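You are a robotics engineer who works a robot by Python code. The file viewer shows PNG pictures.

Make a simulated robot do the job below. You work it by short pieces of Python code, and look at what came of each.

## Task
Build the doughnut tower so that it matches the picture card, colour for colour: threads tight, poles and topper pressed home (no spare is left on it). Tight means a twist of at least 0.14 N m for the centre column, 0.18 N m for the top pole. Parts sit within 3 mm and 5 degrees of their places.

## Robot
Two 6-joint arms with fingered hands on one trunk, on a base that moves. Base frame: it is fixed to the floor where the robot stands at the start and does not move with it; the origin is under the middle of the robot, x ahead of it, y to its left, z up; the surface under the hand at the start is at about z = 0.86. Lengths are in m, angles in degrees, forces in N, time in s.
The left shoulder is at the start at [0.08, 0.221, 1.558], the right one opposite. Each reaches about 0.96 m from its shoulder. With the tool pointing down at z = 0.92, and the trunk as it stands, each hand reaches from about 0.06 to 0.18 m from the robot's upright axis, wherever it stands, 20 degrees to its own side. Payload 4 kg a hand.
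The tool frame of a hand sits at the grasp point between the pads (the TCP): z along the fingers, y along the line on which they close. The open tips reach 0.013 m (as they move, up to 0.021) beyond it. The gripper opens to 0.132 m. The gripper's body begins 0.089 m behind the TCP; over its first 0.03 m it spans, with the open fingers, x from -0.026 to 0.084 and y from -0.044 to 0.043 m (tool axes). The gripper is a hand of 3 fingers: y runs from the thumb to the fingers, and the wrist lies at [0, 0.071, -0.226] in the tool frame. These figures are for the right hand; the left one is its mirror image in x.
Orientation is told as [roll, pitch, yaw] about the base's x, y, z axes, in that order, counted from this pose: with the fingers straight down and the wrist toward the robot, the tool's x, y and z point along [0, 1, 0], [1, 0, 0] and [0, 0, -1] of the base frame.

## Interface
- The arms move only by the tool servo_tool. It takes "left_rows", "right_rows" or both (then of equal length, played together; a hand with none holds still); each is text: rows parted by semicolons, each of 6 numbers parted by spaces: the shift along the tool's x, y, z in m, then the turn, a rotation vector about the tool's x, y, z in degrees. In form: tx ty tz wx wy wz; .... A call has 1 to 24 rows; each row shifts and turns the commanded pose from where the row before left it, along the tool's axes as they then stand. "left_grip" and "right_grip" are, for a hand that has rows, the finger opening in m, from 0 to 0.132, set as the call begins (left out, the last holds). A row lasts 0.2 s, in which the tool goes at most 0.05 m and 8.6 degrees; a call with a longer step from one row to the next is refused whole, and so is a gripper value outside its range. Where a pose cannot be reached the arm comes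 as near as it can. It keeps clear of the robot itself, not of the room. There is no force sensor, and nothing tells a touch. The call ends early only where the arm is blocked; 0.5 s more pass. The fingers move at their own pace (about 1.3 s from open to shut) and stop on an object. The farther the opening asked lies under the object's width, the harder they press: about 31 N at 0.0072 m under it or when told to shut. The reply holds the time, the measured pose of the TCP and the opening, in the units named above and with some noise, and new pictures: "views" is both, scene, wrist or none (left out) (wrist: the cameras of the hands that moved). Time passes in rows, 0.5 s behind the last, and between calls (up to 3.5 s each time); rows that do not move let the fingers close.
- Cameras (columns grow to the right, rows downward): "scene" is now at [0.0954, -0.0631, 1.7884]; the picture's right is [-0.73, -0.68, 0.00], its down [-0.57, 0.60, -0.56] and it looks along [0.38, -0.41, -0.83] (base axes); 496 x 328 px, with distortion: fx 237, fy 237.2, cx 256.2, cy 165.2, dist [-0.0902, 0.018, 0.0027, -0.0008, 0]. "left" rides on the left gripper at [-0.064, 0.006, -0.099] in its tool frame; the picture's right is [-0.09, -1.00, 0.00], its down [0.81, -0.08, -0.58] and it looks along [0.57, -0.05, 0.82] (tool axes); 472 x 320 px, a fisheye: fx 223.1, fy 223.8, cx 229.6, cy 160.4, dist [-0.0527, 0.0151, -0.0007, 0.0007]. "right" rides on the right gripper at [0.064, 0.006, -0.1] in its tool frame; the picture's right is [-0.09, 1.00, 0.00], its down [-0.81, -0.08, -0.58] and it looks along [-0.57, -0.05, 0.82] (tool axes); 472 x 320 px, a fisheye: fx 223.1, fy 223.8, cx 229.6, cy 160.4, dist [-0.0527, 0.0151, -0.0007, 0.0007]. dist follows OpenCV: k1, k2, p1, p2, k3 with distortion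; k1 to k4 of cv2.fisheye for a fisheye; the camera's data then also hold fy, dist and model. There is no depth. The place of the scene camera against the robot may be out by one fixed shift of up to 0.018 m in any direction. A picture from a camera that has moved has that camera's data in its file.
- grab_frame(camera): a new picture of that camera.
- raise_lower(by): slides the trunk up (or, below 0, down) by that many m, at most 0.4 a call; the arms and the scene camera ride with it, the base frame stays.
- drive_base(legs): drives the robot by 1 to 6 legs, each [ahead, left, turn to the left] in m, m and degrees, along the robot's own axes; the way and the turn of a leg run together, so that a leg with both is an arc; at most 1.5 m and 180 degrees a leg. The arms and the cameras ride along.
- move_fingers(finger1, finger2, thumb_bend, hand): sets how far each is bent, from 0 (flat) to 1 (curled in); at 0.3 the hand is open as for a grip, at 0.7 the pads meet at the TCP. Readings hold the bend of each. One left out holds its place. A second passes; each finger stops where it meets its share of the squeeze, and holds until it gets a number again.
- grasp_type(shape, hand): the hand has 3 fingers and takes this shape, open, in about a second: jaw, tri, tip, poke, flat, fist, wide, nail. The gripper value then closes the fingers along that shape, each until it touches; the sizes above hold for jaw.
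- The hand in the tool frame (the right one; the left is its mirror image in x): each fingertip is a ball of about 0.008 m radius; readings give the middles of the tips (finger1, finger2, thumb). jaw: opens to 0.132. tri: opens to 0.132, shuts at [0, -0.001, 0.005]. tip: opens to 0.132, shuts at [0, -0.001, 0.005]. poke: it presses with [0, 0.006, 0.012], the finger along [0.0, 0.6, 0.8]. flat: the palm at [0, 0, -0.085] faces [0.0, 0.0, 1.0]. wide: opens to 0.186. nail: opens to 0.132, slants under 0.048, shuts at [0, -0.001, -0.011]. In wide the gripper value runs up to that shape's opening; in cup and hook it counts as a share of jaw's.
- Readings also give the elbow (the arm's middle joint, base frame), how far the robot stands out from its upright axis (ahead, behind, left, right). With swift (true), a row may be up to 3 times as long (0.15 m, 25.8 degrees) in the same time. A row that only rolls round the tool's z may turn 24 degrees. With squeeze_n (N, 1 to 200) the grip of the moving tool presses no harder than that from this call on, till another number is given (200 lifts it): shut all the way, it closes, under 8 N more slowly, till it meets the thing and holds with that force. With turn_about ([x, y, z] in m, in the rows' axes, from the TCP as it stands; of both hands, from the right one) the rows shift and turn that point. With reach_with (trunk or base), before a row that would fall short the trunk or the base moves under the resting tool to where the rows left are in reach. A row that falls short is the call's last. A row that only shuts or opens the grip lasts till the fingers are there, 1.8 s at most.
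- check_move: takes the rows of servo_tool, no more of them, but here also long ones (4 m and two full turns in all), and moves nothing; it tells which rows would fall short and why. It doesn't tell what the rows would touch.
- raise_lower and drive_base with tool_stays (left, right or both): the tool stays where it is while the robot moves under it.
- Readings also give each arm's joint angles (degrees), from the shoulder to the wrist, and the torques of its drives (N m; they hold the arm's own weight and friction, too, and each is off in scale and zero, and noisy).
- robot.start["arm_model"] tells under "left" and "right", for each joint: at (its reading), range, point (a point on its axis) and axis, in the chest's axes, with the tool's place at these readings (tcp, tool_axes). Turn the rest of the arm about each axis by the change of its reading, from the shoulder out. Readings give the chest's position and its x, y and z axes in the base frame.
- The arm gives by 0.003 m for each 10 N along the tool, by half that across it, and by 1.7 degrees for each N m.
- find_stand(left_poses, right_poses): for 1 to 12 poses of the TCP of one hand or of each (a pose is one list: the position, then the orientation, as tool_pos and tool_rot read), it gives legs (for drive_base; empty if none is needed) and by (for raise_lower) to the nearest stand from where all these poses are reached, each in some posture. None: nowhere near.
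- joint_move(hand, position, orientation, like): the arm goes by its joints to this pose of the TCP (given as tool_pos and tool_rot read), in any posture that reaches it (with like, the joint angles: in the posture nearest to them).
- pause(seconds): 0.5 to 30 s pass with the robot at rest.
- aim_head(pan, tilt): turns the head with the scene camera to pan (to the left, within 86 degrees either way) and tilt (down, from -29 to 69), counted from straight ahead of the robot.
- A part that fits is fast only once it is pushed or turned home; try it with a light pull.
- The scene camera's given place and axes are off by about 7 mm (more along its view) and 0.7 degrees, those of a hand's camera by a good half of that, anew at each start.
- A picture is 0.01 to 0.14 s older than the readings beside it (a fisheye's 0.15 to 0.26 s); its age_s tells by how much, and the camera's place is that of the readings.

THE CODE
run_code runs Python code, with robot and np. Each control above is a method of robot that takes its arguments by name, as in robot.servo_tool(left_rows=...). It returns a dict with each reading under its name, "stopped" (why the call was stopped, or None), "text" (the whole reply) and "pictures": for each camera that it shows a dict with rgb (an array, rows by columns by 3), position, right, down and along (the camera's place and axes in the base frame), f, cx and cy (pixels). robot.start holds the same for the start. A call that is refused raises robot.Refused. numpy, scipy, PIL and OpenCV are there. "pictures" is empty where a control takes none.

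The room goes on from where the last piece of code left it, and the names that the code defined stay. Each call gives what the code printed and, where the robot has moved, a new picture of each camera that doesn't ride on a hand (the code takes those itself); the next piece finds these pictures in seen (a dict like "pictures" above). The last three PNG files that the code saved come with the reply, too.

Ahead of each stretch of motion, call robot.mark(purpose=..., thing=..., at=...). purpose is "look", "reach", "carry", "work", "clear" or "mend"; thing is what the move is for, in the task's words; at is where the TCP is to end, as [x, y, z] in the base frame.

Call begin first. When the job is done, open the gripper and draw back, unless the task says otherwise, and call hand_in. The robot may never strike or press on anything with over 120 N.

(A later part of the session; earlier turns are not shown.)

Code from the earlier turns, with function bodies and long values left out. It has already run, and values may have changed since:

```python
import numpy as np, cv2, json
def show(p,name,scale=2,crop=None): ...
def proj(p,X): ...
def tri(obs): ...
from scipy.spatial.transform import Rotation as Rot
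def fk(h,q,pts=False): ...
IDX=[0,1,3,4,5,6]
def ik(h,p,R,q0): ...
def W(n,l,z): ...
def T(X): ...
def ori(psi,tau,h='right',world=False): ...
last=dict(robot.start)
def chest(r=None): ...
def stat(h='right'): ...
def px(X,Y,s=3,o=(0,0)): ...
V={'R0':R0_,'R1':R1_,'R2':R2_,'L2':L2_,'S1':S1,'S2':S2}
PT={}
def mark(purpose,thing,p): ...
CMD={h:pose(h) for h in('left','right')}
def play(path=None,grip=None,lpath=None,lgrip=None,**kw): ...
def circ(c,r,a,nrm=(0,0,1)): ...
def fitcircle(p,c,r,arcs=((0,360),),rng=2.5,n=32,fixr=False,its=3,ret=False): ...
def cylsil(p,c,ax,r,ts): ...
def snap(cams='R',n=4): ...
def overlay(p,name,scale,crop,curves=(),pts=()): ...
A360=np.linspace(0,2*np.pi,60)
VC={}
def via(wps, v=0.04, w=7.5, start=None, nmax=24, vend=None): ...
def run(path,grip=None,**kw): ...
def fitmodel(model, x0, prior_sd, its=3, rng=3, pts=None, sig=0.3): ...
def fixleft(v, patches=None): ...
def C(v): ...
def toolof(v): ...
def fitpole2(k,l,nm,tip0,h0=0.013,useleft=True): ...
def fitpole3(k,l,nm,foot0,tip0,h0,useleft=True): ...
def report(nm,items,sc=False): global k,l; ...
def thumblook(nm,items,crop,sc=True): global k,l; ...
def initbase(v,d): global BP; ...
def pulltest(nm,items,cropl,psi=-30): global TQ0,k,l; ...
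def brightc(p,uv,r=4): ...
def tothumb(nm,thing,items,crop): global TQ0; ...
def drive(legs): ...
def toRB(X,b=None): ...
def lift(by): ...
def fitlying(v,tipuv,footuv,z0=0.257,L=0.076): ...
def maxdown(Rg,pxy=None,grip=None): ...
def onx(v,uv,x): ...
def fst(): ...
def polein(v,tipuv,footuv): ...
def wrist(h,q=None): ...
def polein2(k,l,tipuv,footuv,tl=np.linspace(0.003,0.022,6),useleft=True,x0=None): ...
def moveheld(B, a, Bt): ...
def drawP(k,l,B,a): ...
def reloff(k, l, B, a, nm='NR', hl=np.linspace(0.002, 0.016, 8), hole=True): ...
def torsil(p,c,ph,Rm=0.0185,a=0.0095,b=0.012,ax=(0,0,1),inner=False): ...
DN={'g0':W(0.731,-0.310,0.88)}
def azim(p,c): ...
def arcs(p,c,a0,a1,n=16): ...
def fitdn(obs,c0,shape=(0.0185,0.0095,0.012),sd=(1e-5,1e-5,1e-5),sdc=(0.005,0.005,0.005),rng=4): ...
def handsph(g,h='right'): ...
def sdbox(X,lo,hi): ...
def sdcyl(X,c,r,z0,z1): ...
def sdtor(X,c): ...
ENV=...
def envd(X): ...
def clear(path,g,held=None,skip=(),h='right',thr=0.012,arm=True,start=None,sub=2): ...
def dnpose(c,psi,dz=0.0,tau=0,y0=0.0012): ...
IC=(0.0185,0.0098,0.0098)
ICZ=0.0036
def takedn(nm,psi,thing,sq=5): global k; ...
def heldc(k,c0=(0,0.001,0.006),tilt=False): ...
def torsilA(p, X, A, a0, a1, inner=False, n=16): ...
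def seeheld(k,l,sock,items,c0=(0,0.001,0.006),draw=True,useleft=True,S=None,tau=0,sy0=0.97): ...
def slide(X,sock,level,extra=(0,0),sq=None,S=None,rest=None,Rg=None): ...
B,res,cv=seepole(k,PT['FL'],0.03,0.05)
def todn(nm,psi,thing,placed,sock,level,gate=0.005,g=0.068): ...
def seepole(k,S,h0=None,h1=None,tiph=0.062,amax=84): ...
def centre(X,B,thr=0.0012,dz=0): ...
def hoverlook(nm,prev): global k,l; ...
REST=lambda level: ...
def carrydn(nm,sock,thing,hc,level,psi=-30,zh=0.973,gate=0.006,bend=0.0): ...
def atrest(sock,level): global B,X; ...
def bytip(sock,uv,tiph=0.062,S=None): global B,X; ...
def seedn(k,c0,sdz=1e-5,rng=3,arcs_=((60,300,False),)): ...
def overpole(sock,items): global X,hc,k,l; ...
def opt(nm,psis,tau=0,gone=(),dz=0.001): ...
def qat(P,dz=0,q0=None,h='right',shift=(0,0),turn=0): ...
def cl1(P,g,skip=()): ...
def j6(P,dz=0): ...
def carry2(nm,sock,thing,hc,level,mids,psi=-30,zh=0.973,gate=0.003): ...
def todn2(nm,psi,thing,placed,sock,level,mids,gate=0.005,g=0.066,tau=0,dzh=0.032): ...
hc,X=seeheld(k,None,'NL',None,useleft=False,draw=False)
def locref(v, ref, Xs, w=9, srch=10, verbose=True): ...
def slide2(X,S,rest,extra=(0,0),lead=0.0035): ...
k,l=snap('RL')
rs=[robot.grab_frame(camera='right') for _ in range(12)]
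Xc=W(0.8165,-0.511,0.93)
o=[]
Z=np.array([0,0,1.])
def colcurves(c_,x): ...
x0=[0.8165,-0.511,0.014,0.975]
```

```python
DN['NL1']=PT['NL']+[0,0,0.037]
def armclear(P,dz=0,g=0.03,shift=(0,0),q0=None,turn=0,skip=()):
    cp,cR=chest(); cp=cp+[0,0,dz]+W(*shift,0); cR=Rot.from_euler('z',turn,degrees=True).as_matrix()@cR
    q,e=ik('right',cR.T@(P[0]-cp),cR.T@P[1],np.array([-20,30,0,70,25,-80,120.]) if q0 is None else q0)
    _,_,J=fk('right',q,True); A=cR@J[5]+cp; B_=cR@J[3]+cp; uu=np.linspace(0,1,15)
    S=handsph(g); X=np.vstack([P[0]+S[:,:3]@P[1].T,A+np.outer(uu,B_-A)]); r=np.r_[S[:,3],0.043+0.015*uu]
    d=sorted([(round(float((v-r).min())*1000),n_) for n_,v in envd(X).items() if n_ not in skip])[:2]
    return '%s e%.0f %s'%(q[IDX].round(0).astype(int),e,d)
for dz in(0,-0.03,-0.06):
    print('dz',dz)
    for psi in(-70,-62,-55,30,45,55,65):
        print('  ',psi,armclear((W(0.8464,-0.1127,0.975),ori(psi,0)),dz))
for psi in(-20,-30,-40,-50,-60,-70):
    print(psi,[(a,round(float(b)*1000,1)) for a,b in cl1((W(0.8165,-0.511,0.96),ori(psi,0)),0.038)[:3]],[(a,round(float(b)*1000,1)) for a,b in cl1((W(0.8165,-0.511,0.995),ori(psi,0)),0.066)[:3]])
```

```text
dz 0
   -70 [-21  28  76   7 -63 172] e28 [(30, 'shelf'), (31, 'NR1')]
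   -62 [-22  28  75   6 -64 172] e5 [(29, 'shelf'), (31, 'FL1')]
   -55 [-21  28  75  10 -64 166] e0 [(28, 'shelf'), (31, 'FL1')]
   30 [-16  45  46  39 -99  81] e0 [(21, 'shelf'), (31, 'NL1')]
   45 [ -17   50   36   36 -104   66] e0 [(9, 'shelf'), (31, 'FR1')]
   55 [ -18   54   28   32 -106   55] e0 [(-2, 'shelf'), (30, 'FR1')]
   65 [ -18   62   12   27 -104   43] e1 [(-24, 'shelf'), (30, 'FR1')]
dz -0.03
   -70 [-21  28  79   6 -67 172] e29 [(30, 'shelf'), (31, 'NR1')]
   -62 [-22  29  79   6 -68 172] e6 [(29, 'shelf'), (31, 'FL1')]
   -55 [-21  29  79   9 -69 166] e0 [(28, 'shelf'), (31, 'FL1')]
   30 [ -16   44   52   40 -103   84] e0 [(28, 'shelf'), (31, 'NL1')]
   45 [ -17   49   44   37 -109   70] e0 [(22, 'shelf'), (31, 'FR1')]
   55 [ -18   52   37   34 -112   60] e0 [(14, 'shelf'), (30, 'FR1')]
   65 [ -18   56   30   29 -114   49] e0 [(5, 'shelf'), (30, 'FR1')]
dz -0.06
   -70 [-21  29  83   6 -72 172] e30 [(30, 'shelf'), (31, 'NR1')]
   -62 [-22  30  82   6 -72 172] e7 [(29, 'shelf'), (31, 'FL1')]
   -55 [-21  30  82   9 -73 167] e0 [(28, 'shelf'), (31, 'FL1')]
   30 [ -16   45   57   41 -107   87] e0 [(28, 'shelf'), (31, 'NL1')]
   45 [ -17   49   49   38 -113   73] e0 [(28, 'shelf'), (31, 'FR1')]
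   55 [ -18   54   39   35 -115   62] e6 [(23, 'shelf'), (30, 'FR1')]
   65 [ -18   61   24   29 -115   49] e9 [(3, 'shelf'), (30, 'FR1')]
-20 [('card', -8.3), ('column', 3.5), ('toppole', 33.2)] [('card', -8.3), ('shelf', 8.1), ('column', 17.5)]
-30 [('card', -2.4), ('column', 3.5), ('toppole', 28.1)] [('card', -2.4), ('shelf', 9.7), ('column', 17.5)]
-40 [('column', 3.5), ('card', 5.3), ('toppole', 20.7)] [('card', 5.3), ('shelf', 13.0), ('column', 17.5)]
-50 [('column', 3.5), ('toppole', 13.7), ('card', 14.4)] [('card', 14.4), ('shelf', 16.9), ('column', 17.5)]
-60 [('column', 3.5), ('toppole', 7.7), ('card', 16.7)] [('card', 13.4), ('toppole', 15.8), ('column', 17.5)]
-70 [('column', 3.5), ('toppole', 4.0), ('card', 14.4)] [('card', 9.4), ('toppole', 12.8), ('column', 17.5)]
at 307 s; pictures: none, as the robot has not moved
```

```python
ENV['column']=('cyl',(0.8165,-0.511),0.0145,0.87,0.976); ENV['stud']=('cyl',(0.8165,-0.511),0.0035,0.97,1.0)
pt,Rt=toolof(k); X=pt+Rt@hc
d=(B-X)*[1,1,0]; p,R=CMD['right']; p1=p+d*1.1-[0,0,0.0015]
ph,Rh=W(0.8165,-0.511,0.996),ori(-50,0)
path=[(p1+[0,0,0.001],R)]+via([(np.r_[(p1+W(0,-0.003,0))[:2],0.962],R),(np.r_[(p1+W(0,-0.035,0))[:2],0.985],R),(W(0.805,-0.30,0.993),ori(-40,0)),(W(0.802,-0.46,0.996),ori(-49,0)),(ph,Rh)],start=(p1,R))
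b=clear(path,0.066,skip=('NL1',),start=(p1,R),thr=0.02,sub=4)
assert min(v[0] for v in b.values())>0.006
centre(X,B,dz=0.0015)
mark('reach','centre column',W(0.8165,-0.511,0.96))
run(path,0.066,squeeze_n=8); stat()
k,l=snap('RL'); fixleft(l)
overlay(C(k),'a.png',4,(130,30,380,300),colcurves(C(k),x0))
overlay(C(l),'b.png',7,(265,30,420,160),[torsil(C(l),DN[n_]+[0,0,ICZ],A360,*IC) for n_ in('NL0','NL1')]+[circ(PT['CEN']*[1,1,0]+[0,0,0.8746],0.014,A360)])
```

```text
rows 17 near: toppole 11mm(15,finger), NL0 14mm(0,finger), card 14mm(16,camera), column 15mm(15,finger), shelf 16mm(16,wrist), NR1 17mm(0,finger), poleNR 19mm(4,finger) q_end [ 23.  24.  84.  35. -88. 123.]
right T [ 0.8158 -0.5144  0.9961] psi,tau,roll [-50.   -0.    0.2] err mm [-0.7 -3.4  0.1] deg [-0.13  0.15  0.  ] gap 0.0655 q [22.9, 24.0, 0.0, 85.5, 34.7, -88.6, 123.3] chest z 1.4714 t 312.1
at 312 s; pictures: scene, a.png, b.png
```

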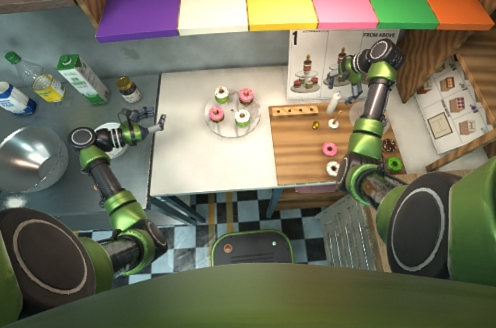

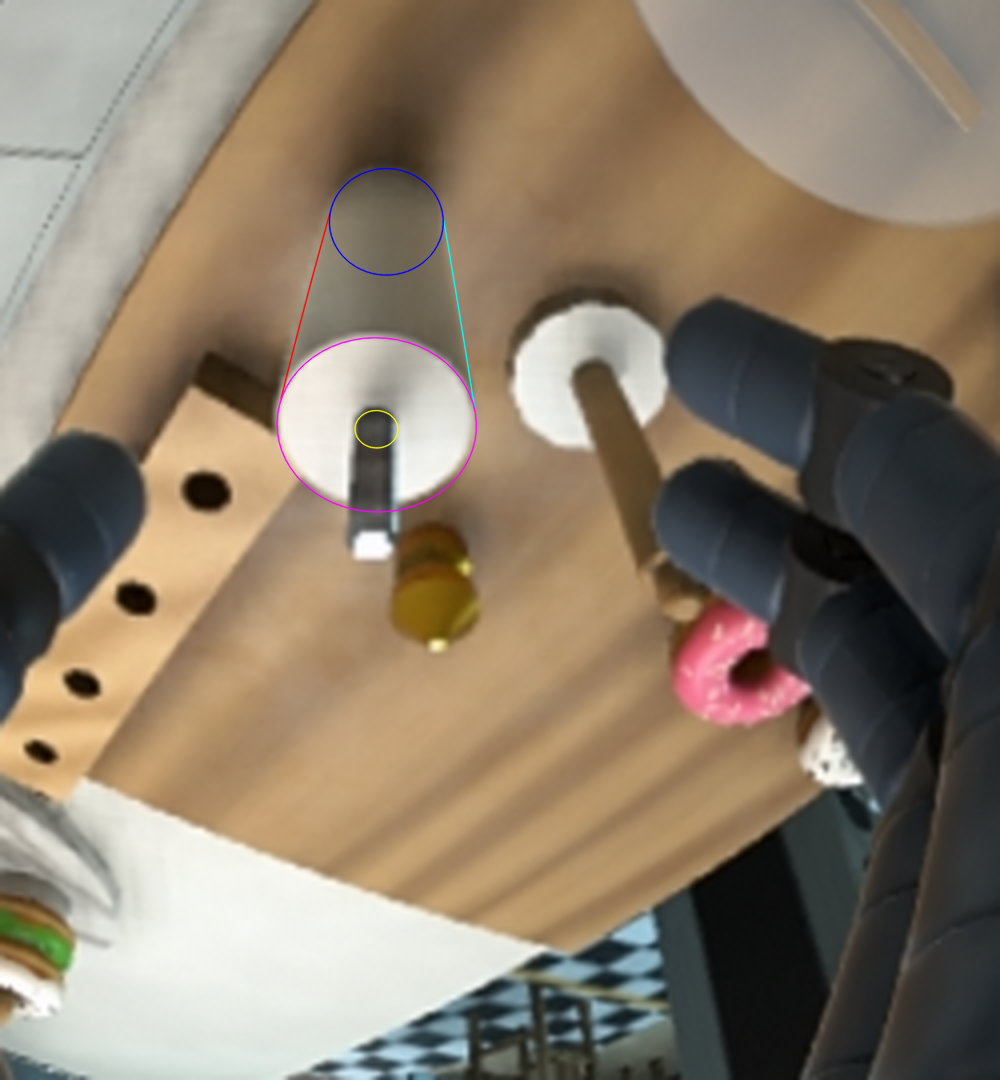

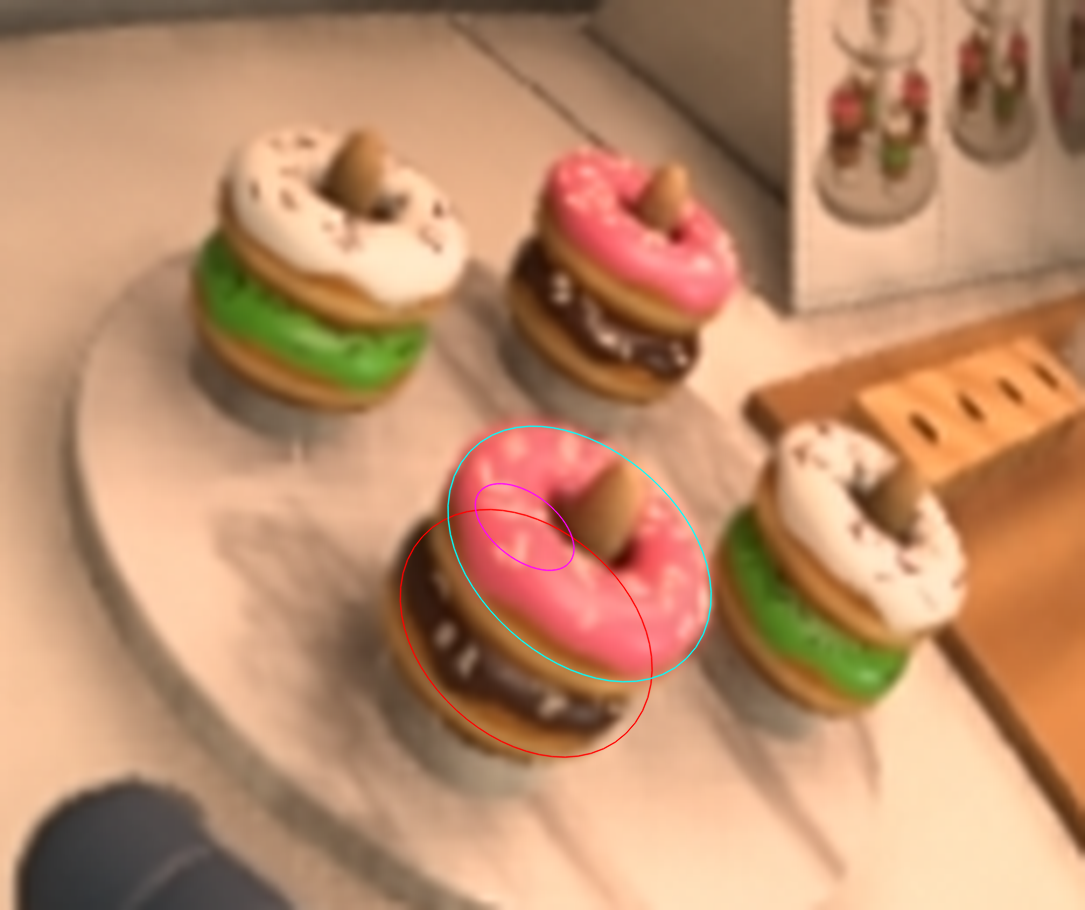

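```python
KCOL=k
CMD['right']=(CMD['right'][0]+W(0.0003,-0.003,0),CMD['right'][1])
def fitcol(v,c0,ztop,r=0.0142,L=0.1045,rng=3,sdz=0.0005,sdt=0.0002,foot=True,top=(0,360)):
    c_=C(v)
    def geo(x):
        a=np.array([x[3],x[4],1.]); a/=np.linalg.norm(a); Tp=np.r_[c0[:2],ztop]+x[:3]; return Tp,a,Tp-a*L
    def model(x):
        Tp,a,F=geo(x); o=[(c_,X) for X in cylsil(c_,F,a,r+x[5],np.linspace(0.006,L-0.035,10))]
        o.append((c_,circ(Tp,r+x[5],arcs(c_,Tp,*top,30),a)))
        if foot: o.append((c_,circ(F,r+x[5],arcs(c_,F,-70,70,12),a)))
        return o
    x,res,E=fitmodel(model,np.zeros(6),[.004,.004,sdz,sdt,sdt,.0004],rng=rng,its=5)
    Tp,a,F=geo(x); print('top',T(Tp).round(4),'foot',T(F).round(4),'tilt',np.degrees(T(a)[:2]).round(2),'r %.4f'%(r+x[5]),res)
    return Tp,F,[X for _,X in model(x)]
Tp,F,cv=fitcol(k,W(0.8165,-0.511,0),0.975,top=(-140,140))
off=toolof(k)[0]-CMD['right'][0]; print('off',(T(off)*1000).round(1))
overlay(C(k),'c.png',6,(180,55,270,180),cv)
p,R=CMD['right']; pg=np.r_[Tp[:2],0.960]-R@[0,0.0018,0]-off*[1,1,0]
assert np.linalg.norm((pg-p)[:2])<0.007
play([(p+(pg-p)*[0.7,0.7,0.1],R),(p+(pg-p)*[1,1,0.4],R),(p+(pg-p)*[1,1,0.75],R),(p+(pg-p)*[1,1,0.95],R),(pg,R)],0.040); stat()
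k=snap('R'); Tp2,F2,cv=fitcol(k,Tp,0.975,top=(-140,140)); pt,Rt=toolof(k); print('column in tool',((Tp2-pt)@Rt*1000).round(1))
overlay(C(k),'a.png',4,(130,30,380,300),cv)
```

```text
top [ 0.8171 -0.5114  0.9747] foot [ 0.8171 -0.5114  0.8702] tilt [-0. -0.] r 0.0136 [0.98, 0.42, 0.21, 0.76]
off [-1.1 -2.2 -0.6]
right T [ 0.8196 -0.5061  0.9596] psi,tau,roll [-50.   -0.    0.2] err mm [ 0.1  1.9 -0.4] deg [-0.13  0.15  0.  ] gap 0.0408 q [22.0, 23.0, 0.0, 80.9, 34.6, -83.4, 120.8] chest z 1.4714 t 313.5
top [ 0.8181 -0.5106  0.973 ] foot [ 0.8181 -0.5106  0.8685] tilt [ 0. -0.] r 0.0136 [0.65, 0.3, 0.3, 0.76]
column in tool [  1.7   3.7 -15.1]
at 314 s; pictures: scene, c.png, a.png
```

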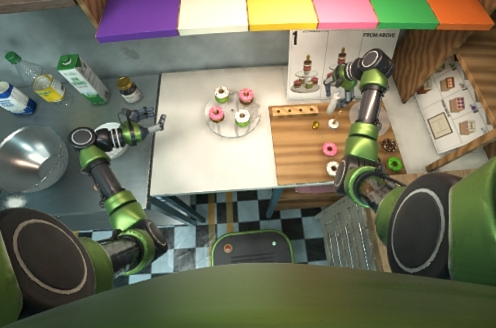

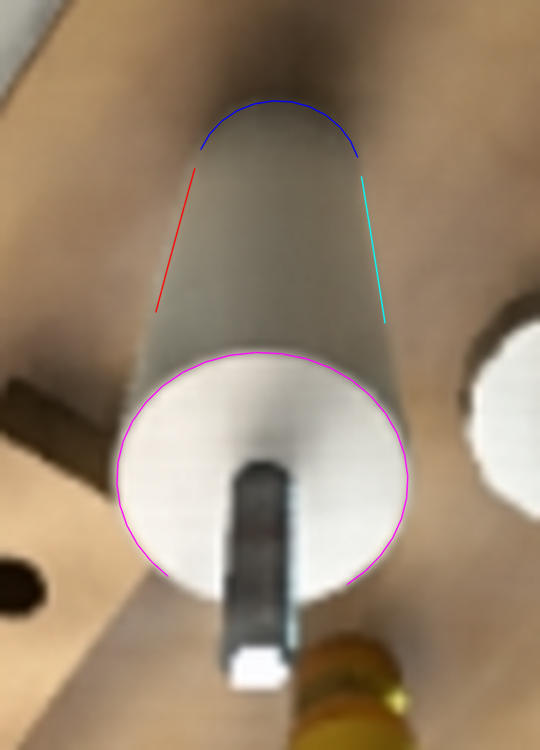

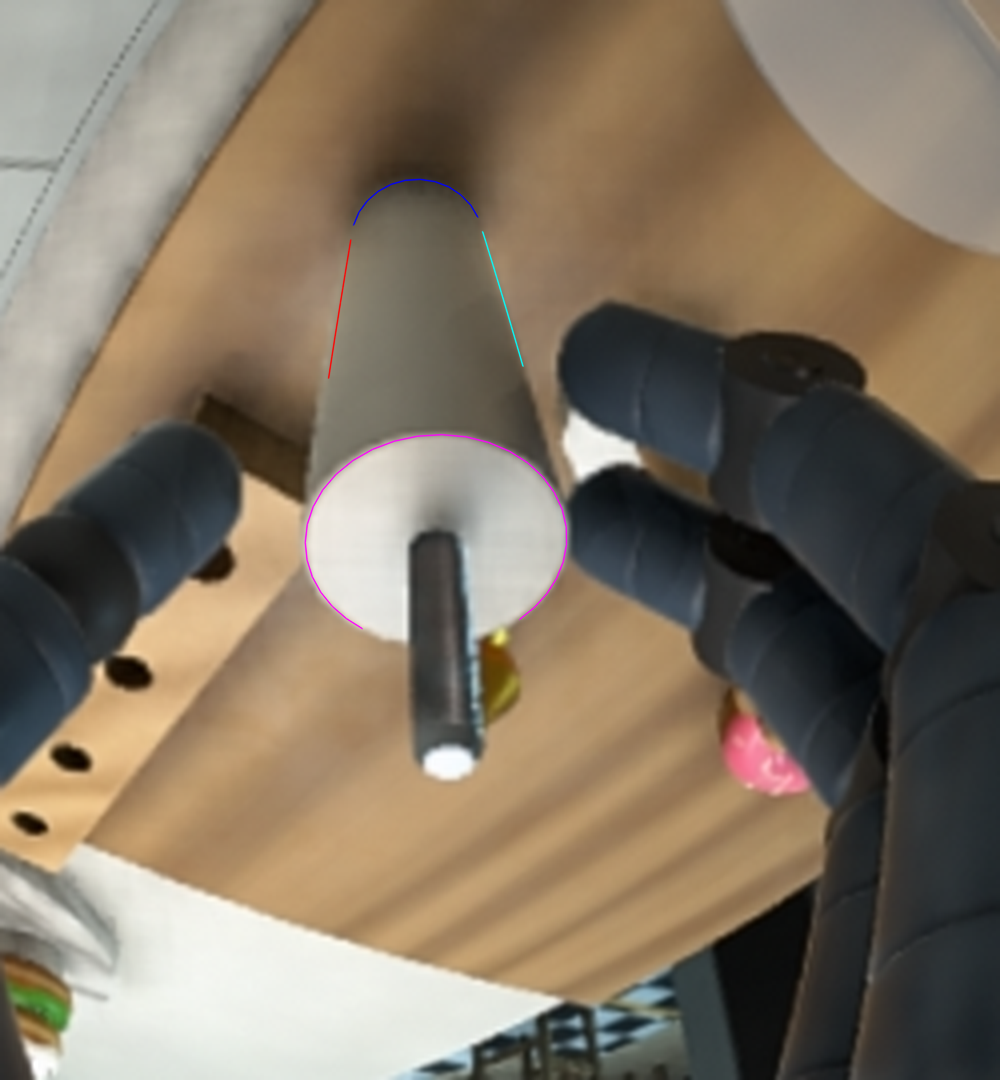

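```python
p,R=CMD['right']; pg=p+R@np.array([0.0015,0.0020,0])
play([(pg,R),(pg,R)],0.0,squeeze_n=7); stat(); print(last['right_fingertips'],last['right_joint torques'])
k=snap('R'); Tp2,F2,cv=fitcol(k,Tp2,0.9745,top=(-140,140),sdt=0.02); pt,Rt=toolof(k); print('top in tool',((Tp2-pt)@Rt*1000).round(1),'foot',((F2-pt)@Rt*1000).round(1))
overlay(C(k),'a.png',4,(130,30,380,300),cv)
```

```text
right T [ 0.8189 -0.5087  0.9603] psi,tau,roll [-50.1   0.    0.1] err mm [-0.   1.8  0.3] deg [-0.06  0.08 -0.1 ] gap 0.0194 q [22.2, 22.9, 0.0, 81.1, 34.6, -83.6, 120.6] chest z 1.4714 t 314.5
[[0.0126, 0.019, 0.0063], [-0.0126, 0.0172, 0.005], [-0.0006, -0.0212, 0.0053]] [-0.36, 16.16, -0.56, 6.62, 0.55, 0.1, 0.22]
top [ 0.8182 -0.5095  0.9741] foot [ 0.8186 -0.511   0.8696] tilt [-0.2   0.84] r 0.0139 [0.97, 0.83, 0.28, 0.78]
top in tool [ -0.6   0.2 -15.3] foot [ 0.7  0.7 89.2]
at 315 s; pictures: scene, a.png
```

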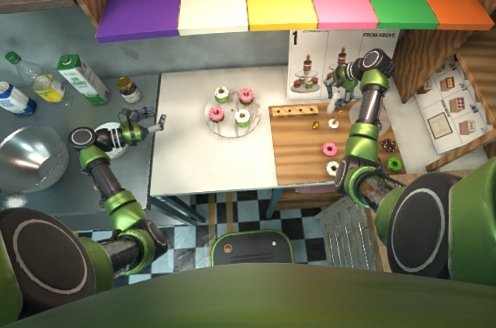

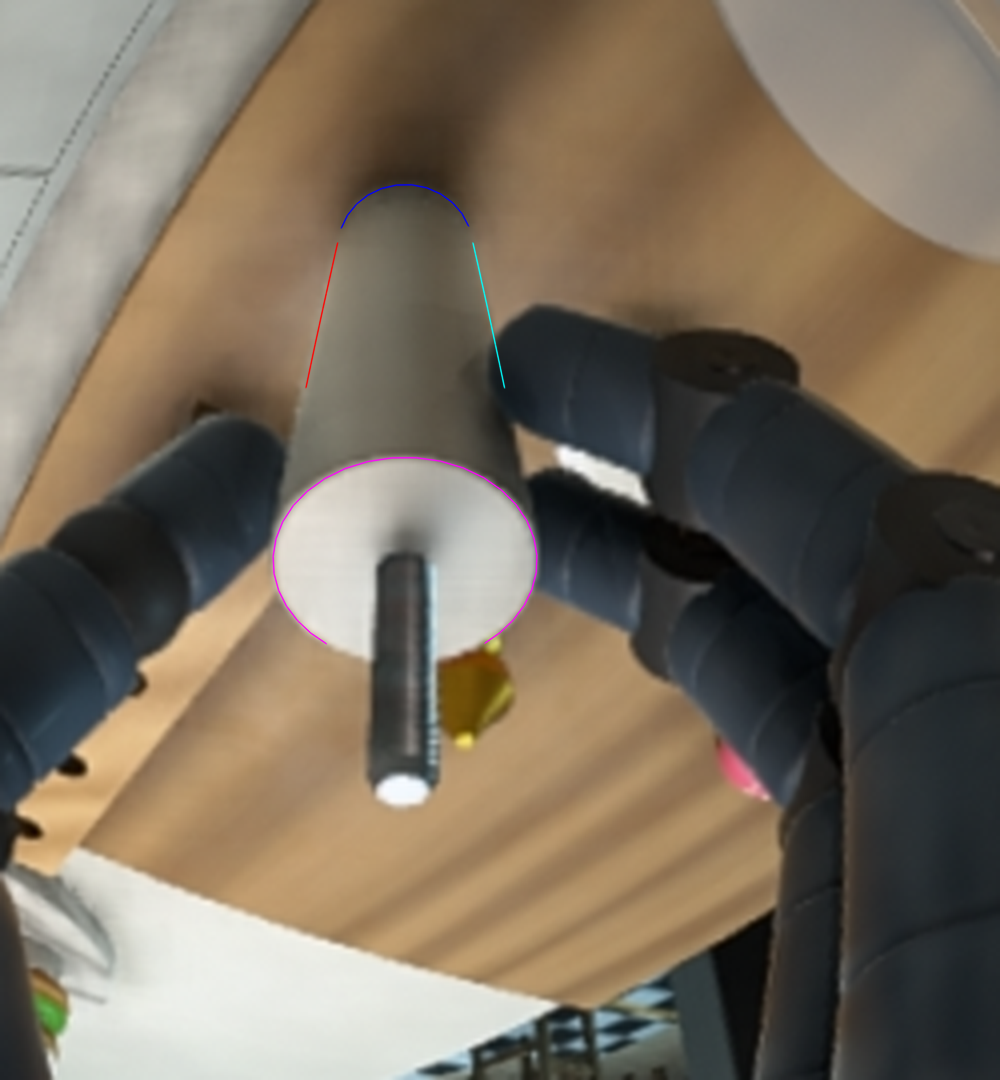

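```python
HCOL=np.array([(0,0.0005,z,0.014) for z in np.arange(-0.002,0.0761,0.006)]+[(0.012*np.cos(a),0.0005+0.012*np.sin(a),0.0875,0.002) for a in np.radians(np.arange(0,360,30))])
ENV.pop('column'); ENV.pop('stud')
CEN=PT['CEN']; gapm=(PT['NR']+PT['FR'])/2; eg=(gapm-CEN)*[1,1,0]; eg/=np.linalg.norm(eg)
p,R=CMD['right']; pe=np.r_[(CEN+eg*0.105)[:2],0.986]
path=via([(p+W(0,0.002,0.022),R),(p+W(0,0.03,0.029),R),(W(0.815,-0.38,0.989),ori(-33,0)),(W(0.815,-0.28,0.988),ori(5,0)),(pe,ori(30,0))])
b=clear(path,0.022,held=HCOL,thr=0.02,sub=4,skip=('tray','table'))
assert min(v[0] for v in b.values())>0.005
mark('carry','centre column',np.r_[CEN[:2],0.975])
run(path); stat(); print(last['right_fingertips'],last['right_joint torques'])
k,l=snap('RL'); fixleft(l)
pt,Rt=toolof(k)
Tp2,F2,cv=fitcol(k,pt+Rt@[0,0.0005,-0.015],pt[2]+0.015,top=(-140,140),sdt=0.02); print('top in tool',((Tp2-pt)@Rt*1000).round(1),'foot',((F2-pt)@Rt*1000).round(1))
overlay(C(k),'a.png',3,(0,0,380,300),cv+[torsil(C(k),DN[n_]+[0,0,ICZ],A360,*IC) for n_ in('NR1','FR1','FL1','NL1')]+[circ(CEN*[1,1,0]+[0,0,0.887],0.003,A360)])
show(V[l],'b.png',6,(290,20,460,170))
```

```text
rows 16 near: card -10mm(9,camera), rack 5mm(12,held), shelf 14mm(8,wrist), toppole 18mm(0,finger) q_end [  -8.   35.   66.   40. -112.   80.]
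Traceback (most recent call last):
  File "code212", line 7, in <module>
    assert min(v[0] for v in b.values())>0.005
           ^^^^^^^^^^^^^^^^^^^^^^^^^^^^^^^^^^^
AssertionError
at 315 s; pictures: none, as the robot has not moved
```

```python
s=snap('S')
Ss=[v for v in V if v[0]=='S' and v[1:].isdigit()]
print([(v,T(V[v]['position']).round(2)) for v in Ss])
show(V[s],'a.png',6,(270,10,420,120)); show(V['R5'],'b.png',3)
```

```text
[('S1', array([ 0.1 , -0.04,  1.79])), ('S2', array([ 0.31, -0.16,  1.8 ])), ('S3', array([ 0.31, -0.16,  1.78])), ('S5', array([ 0.31, -0.16,  1.78])), ('S7', array([ 0.32, -0.16,  1.68])), ('S11', array([ 0.32, -0.16,  1.68])), ('S12', array([ 0.29, -0.14,  1.65])), ('S62', array([-0.05, -0.14,  1.6 ])), ('S64', array([-0.05, -0.15,  1.6 ])), ('S100', array([-0.05, -0.15,  1.31])), ('S103', array([ 0.29, -0.14,  1.6 ])), ('S136', array([ 0.29, -0.14,  1.6 ])), ('S139', array([ 0.29, -0.14,  1.68])), ('S154', array([ 0.29, -0.14,  1.68]))]
at 315 s; pictures: a.png, b.png
```

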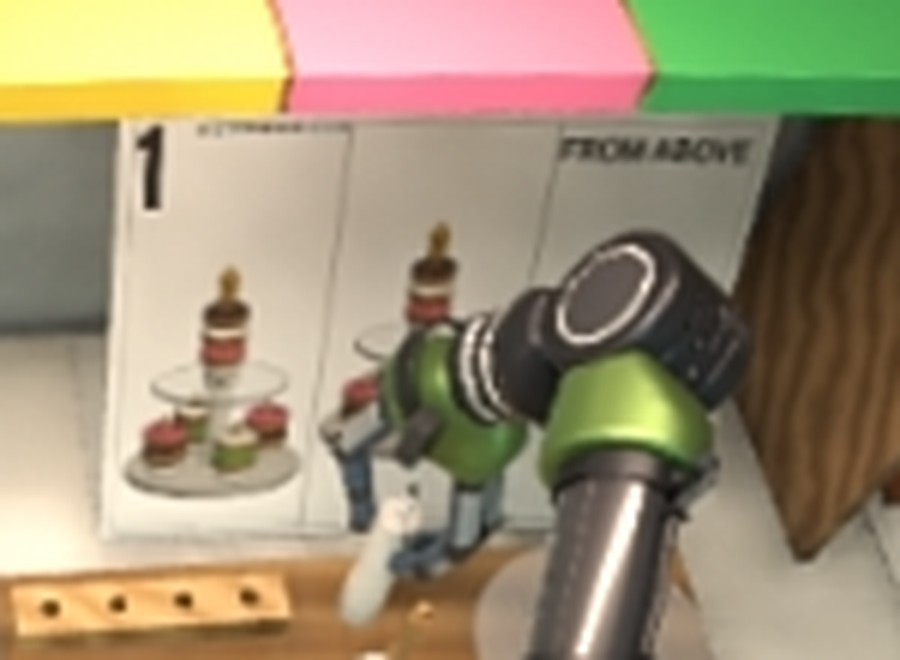

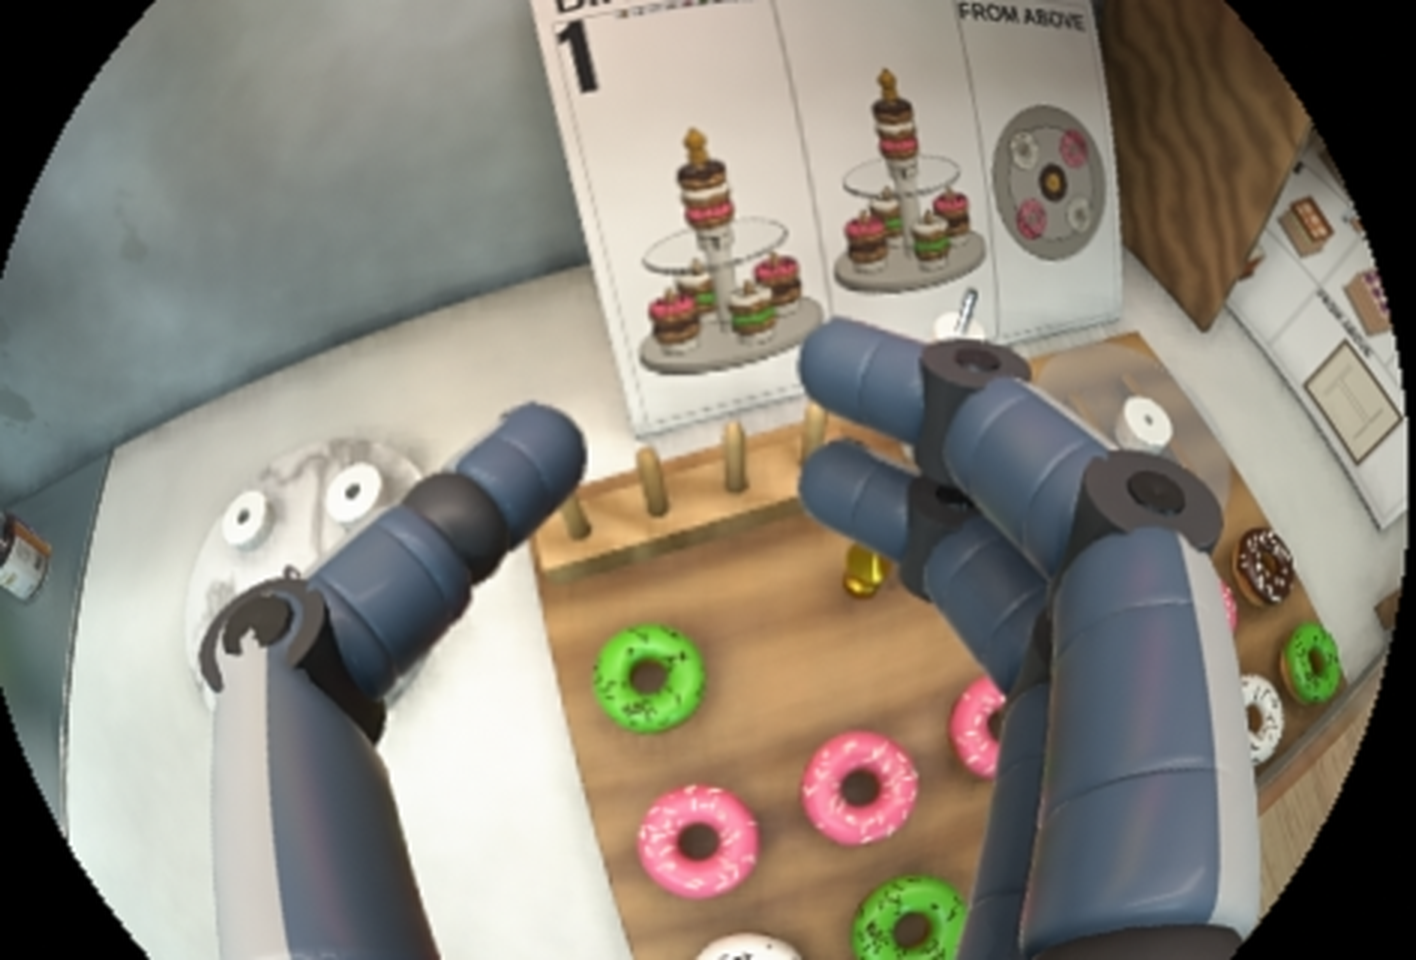

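```python
for a_,b_ in(((152,207),(590,92)),((230,268),(694,130)),((440,225),(886,70)),((100,540),(634,438)),((562,142),(962,6))):
    X_,e=tri([(C(s),*px(*a_,6,(270,10))),(C('R5'),*px(*b_,3))]); print(T(X_).round(3),e)
```

```text
[ 0.993 -0.365  1.059] [array([-0.,  0.]), array([ 0., -0.])]
[ 0.969 -0.416  1.031] [array([ 0.3, -0. ]), array([-0.5,  0.2])]
[ 0.975 -0.545  1.053] [array([-0.1, -0.1]), array([0.3, 0.1])]
[ 0.888 -0.34   0.869] [array([ 0. , -0.4]), array([0.1, 0.8])]
[ 1.    -0.617  1.092] [array([0., 0.]), array([-0., -0.])]
at 315 s; pictures: none, as the robot has not moved
```

```python
ENV['card']=('box',(0.885,-0.745,0.86),(1.05,-0.335,0.95)); ENV['card2']=('box',(0.922,-0.745,0.95),(1.05,-0.335,1.03)); ENV['card3']=('box',(0.96,-0.745,1.03),(1.08,-0.335,1.17))
p,R=CMD['right']; pe=np.r_[(CEN+eg*0.105)[:2],0.988]
path=via([(p+W(0,0.002,0.022),R),(p+W(0,0.03,0.030),ori(-45,0)),(W(0.815,-0.38,0.990),ori(-15,0)),(W(0.815,-0.28,0.990),ori(15,0)),(pe,ori(28,0))])
b=clear(path,0.022,held=HCOL,thr=0.02,sub=4,skip=('tray','table'))
assert min(v[0] for v in b.values())>0.005
mark('carry','centre column',np.r_[CEN[:2],0.975])
run(path); stat(); print(last['right_fingertips'],last['right_joint torques'])
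k,l=snap('RL'); fixleft(l)
pt,Rt=toolof(k)
Tp2,F2,cv=fitcol(k,pt+Rt@[0,0.0005,-0.015],pt[2]+0.015,top=(-140,140),sdt=0.02); print('top in tool',((Tp2-pt)@Rt*1000).round(1),'foot',((F2-pt)@Rt*1000).round(1))
overlay(C(k),'a.png',3,(0,0,380,300),cv+[torsil(C(k),DN[n_]+[0,0,ICZ],A360,*IC) for n_ in('NR1','FR1','FL1','NL1')]+[circ(CEN*[1,1,0]+[0,0,0.887],0.003,A360)])
show(V[l],'b.png',6,(290,20,460,170))
```

```text
rows 15 near: rack 7mm(12,held), shelf 13mm(7,wrist), toppole 18mm(0,finger) q_end [  -8.   34.   67.   40. -111.   82.]
right T [ 0.8245 -0.2154  0.9865] psi,tau,roll [27.6  0.   0.1] err mm [ 2.  -0.5 -1.5] deg [-0.09 -0.05 -0.4 ] gap 0.0208 q [-7.6, 33.7, 0.0, 68.1, 40.6, -111.5, 82.4] chest z 1.4723 t 318.8
[[0.0118, 0.0181, 0.005], [-0.012, 0.016, 0.0049], [0.0003, -0.0202, 0.0041]] [-0.06, 18.92, -0.56, 6.75, 0.76, -0.19, 0.12]
top [ 0.8281 -0.2135  1.0061] foot [ 0.8278 -0.2128  0.9016] tilt [ 0.16 -0.4 ] r 0.0130 [0.72, 0.97, 0.48, 0.99]
top in tool [  4.4   1.  -20.4] foot [ 4.5  0.3 84.1]
at 319 s; pictures: scene, a.png, b.png
```

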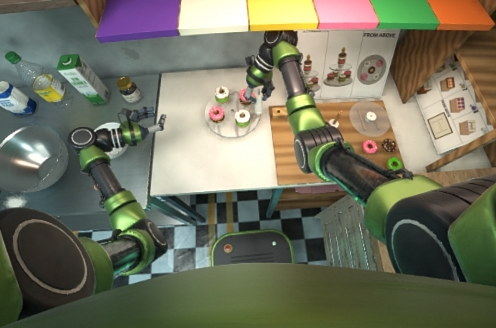

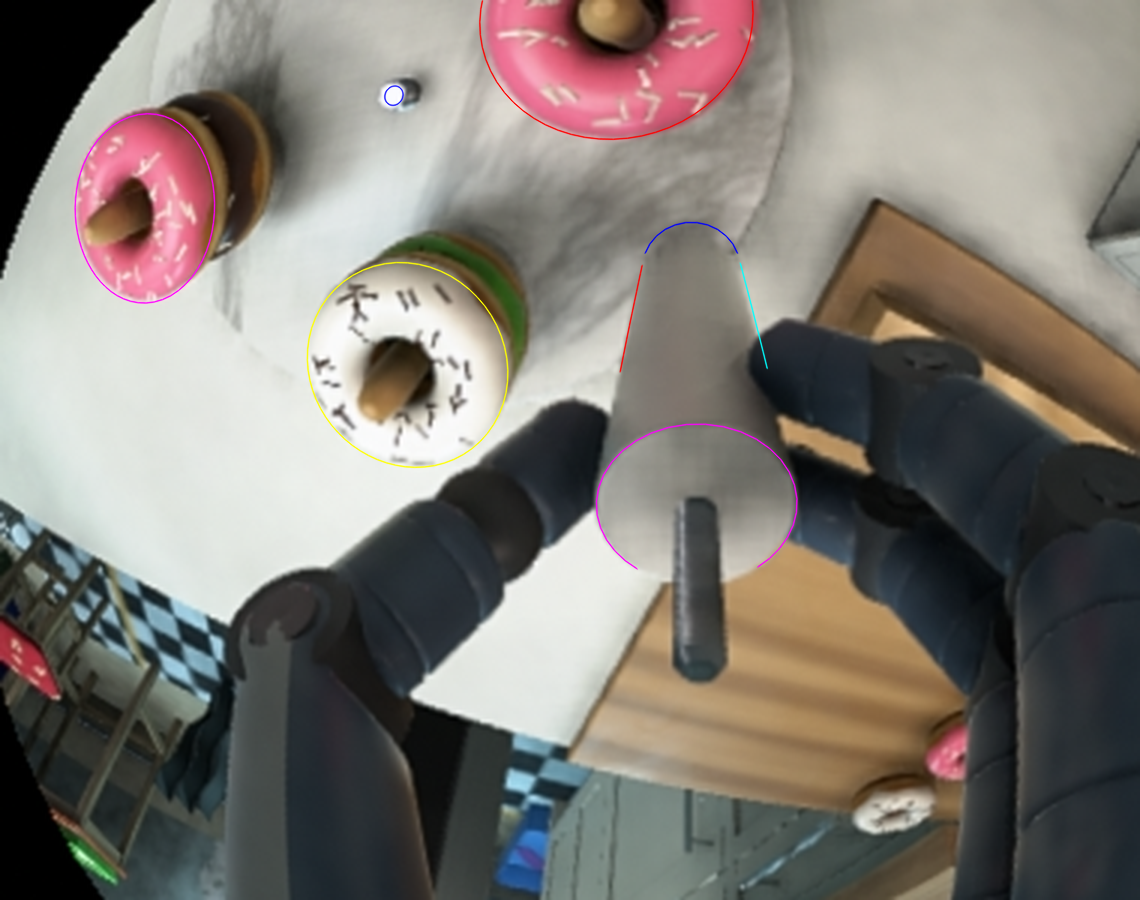

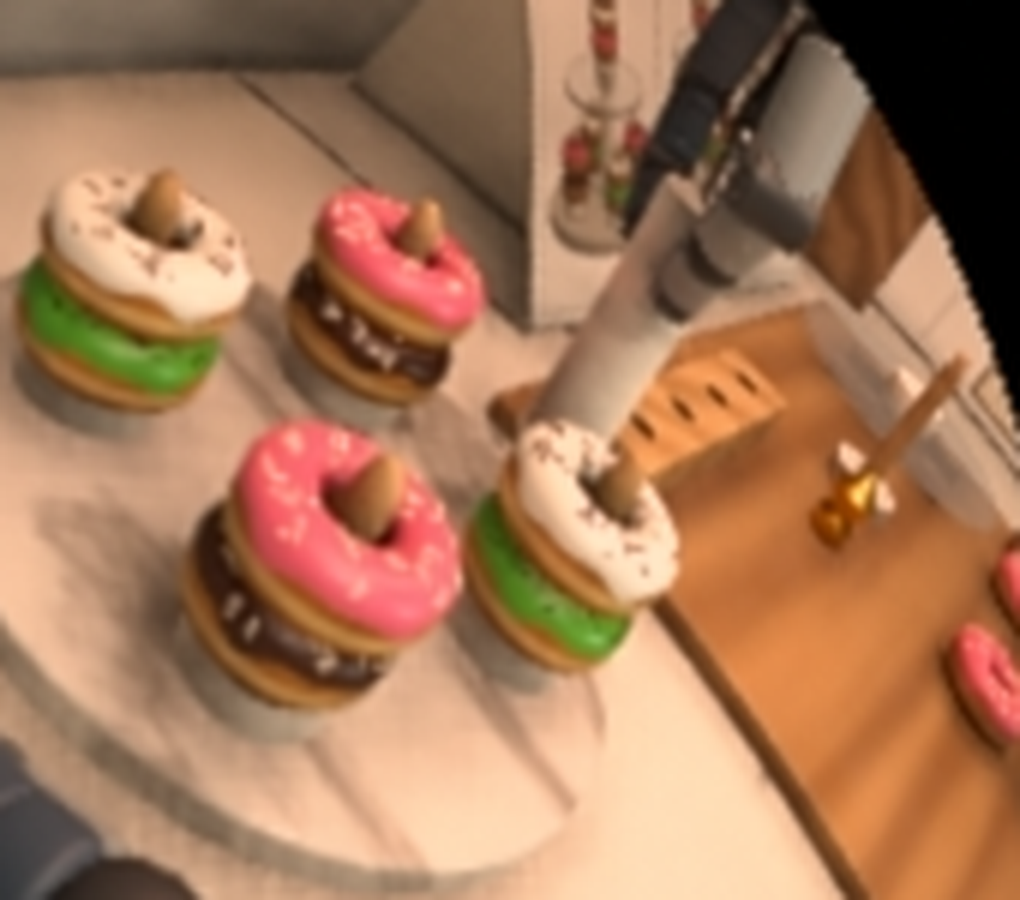

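```python
def heldcol(v,t0=(0,0.0005,-0.015),sdz=0.0007,L=0.1045,rng=3,show_=None):
    c_=C(v); pt,Rt=toolof(v)
    def geo(x):
        Tp=pt+Rt@x[:3]; a=Rt@np.array([x[3],x[4],-1.]); a/=np.linalg.norm(a); return Tp,a,Tp-a*L
    def model(x):
        Tp,a,F=geo(x); o=[(c_,X) for X in cylsil(c_,F,a,0.014,np.linspace(0.006,L-0.05,10))]
        o.append((c_,circ(Tp,0.0136,arcs(c_,Tp,-140,140,30),a)))
        o.append((c_,circ(F,0.0138,arcs(c_,F,-70,70,12),a)))
        o+=[(c_,X) for X in cylsil(c_,Tp,a,0.003,np.linspace(0.003,0.02,8))]
        return o
    x,res,E=fitmodel(model,np.r_[t0,0,0],[.003,.003,sdz,.02,.02],rng=rng,its=6)
    Tp,a,F=geo(x); print('top in tool',(x[:3]*1000).round(1),'foot in tool',((F-pt)@Rt*1000).round(1),'tilt',np.degrees(T(a)[:2]).round(2),res)
    if show_: overlay(c_,show_,6,(185,55,280,240),[X for _,X in model(x)])
    return Tp,F
KG=k
heldcol('R153',show_='a.png'); Tp,F=heldcol(k,t0=(0.001,0.0005,-0.015),show_='b.png')
cs,rs_,sd=fitcircle(C(k),CEN*[1,1,0]+[0,0,0.887],0.0038,rng=2); print('stud',(T(cs-CEN)*1000).round(1),rs_,sd)
overlay(C(k),'c.png',20,(115,15,155,50),[circ(cs,rs_,A360),circ(cs-[0,0,0.0124],0.004,A360)])
print('foot',T(F))
```

```text
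top in tool [  0.3   0.2 -16.4] foot in tool [ 1.   0.6 88.1] tilt [-0.02  0.53] [0.75, 0.27, 0.31, 0.8, 0.3, 1.14]
top in tool [  1.6   0.7 -16.7] foot in tool [-1.2 -0.6 87.8] tilt [1.68 0.02] [0.87, 0.81, 0.56, 1.27, 0.09, 0.25]
stud [-0.2  0.4 -2.1] 0.003974073076896593 0.22112064931232803
foot [ 0.8223 -0.2146  0.8979]
at 319 s; pictures: a.png, b.png, c.png
```

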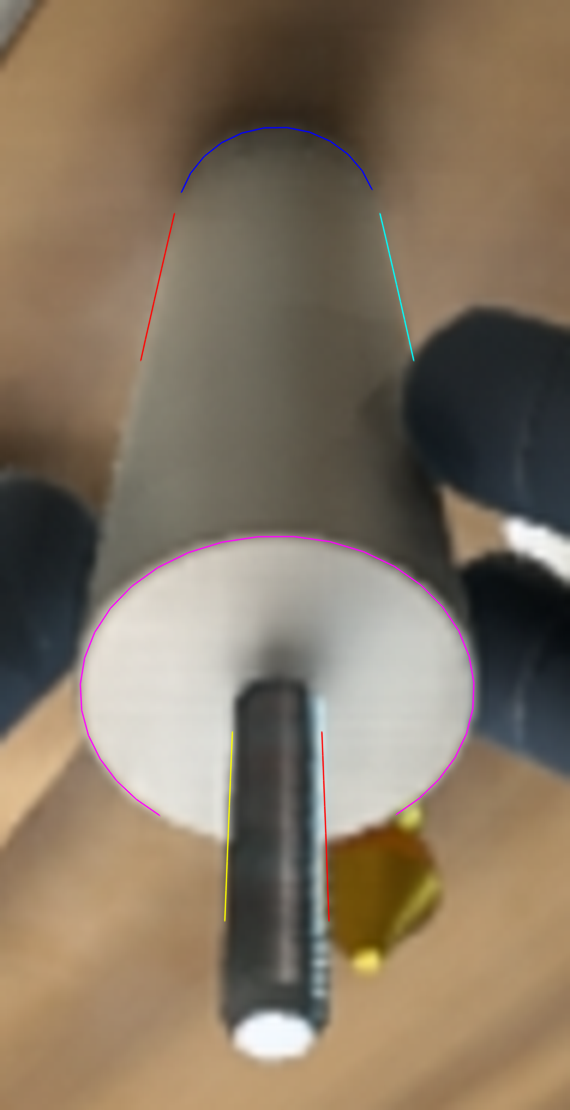

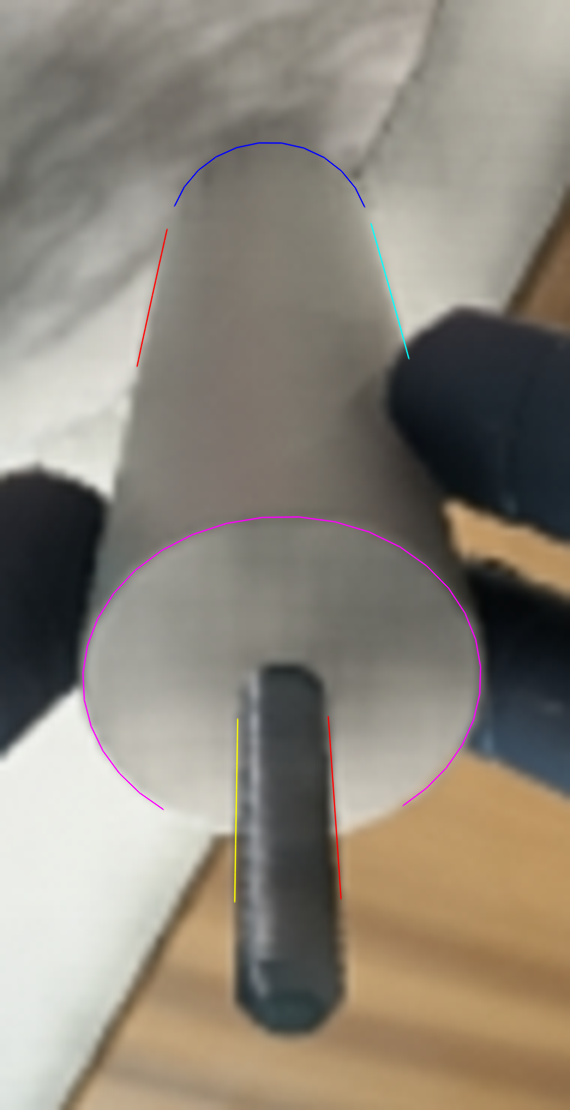

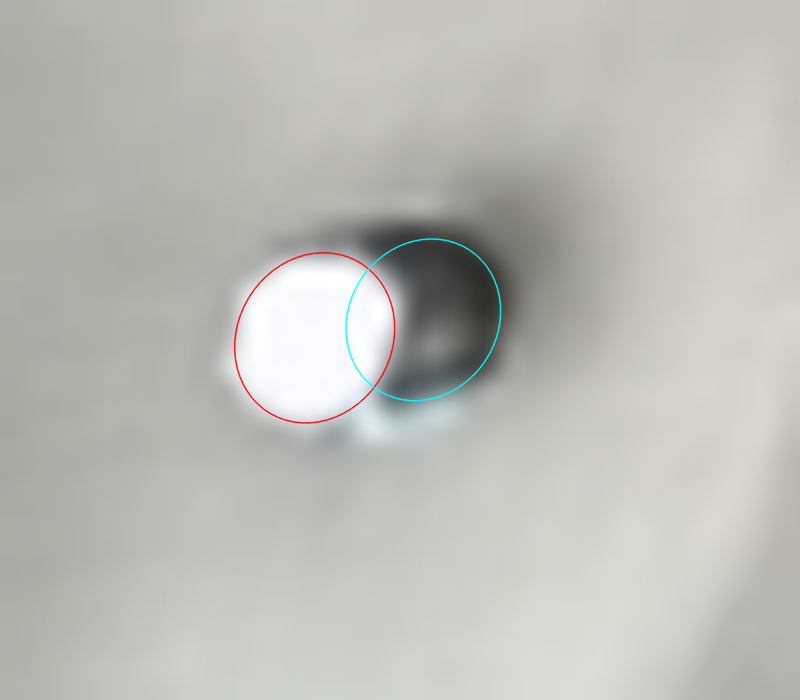

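```python
k2=snap('R',16)
def enh(v,crop,scale,name,curves=(),lo=2,hi=98,ch=None):
    p_=dict(C(v)); im=np.asarray(p_['rgb'],float).copy(); sub=im[crop[1]:crop[3],crop[0]:crop[2]]
    a,b=np.percentile(sub,lo,axis=(0,1)),np.percentile(sub,hi,axis=(0,1)); im=np.clip((im-a)/(b-a)*255,0,255); p_['rgb']=im
    overlay(p_,name,scale,crop,curves)
pt,Rt=toolof(k2)
enh(k2,(205,62,256,105),18,'a.png',lo=25,hi=85)
enh(k2,(205,62,256,105),18,'b.png',[circ(pt+Rt@[dx,-0.0004,0.0885],0.014,np.radians(np.linspace(-50,110,30))) for dx in(-0.0015,0.0015)],lo=25,hi=85)
```

```text
at 319 s; pictures: a.png, b.png
```

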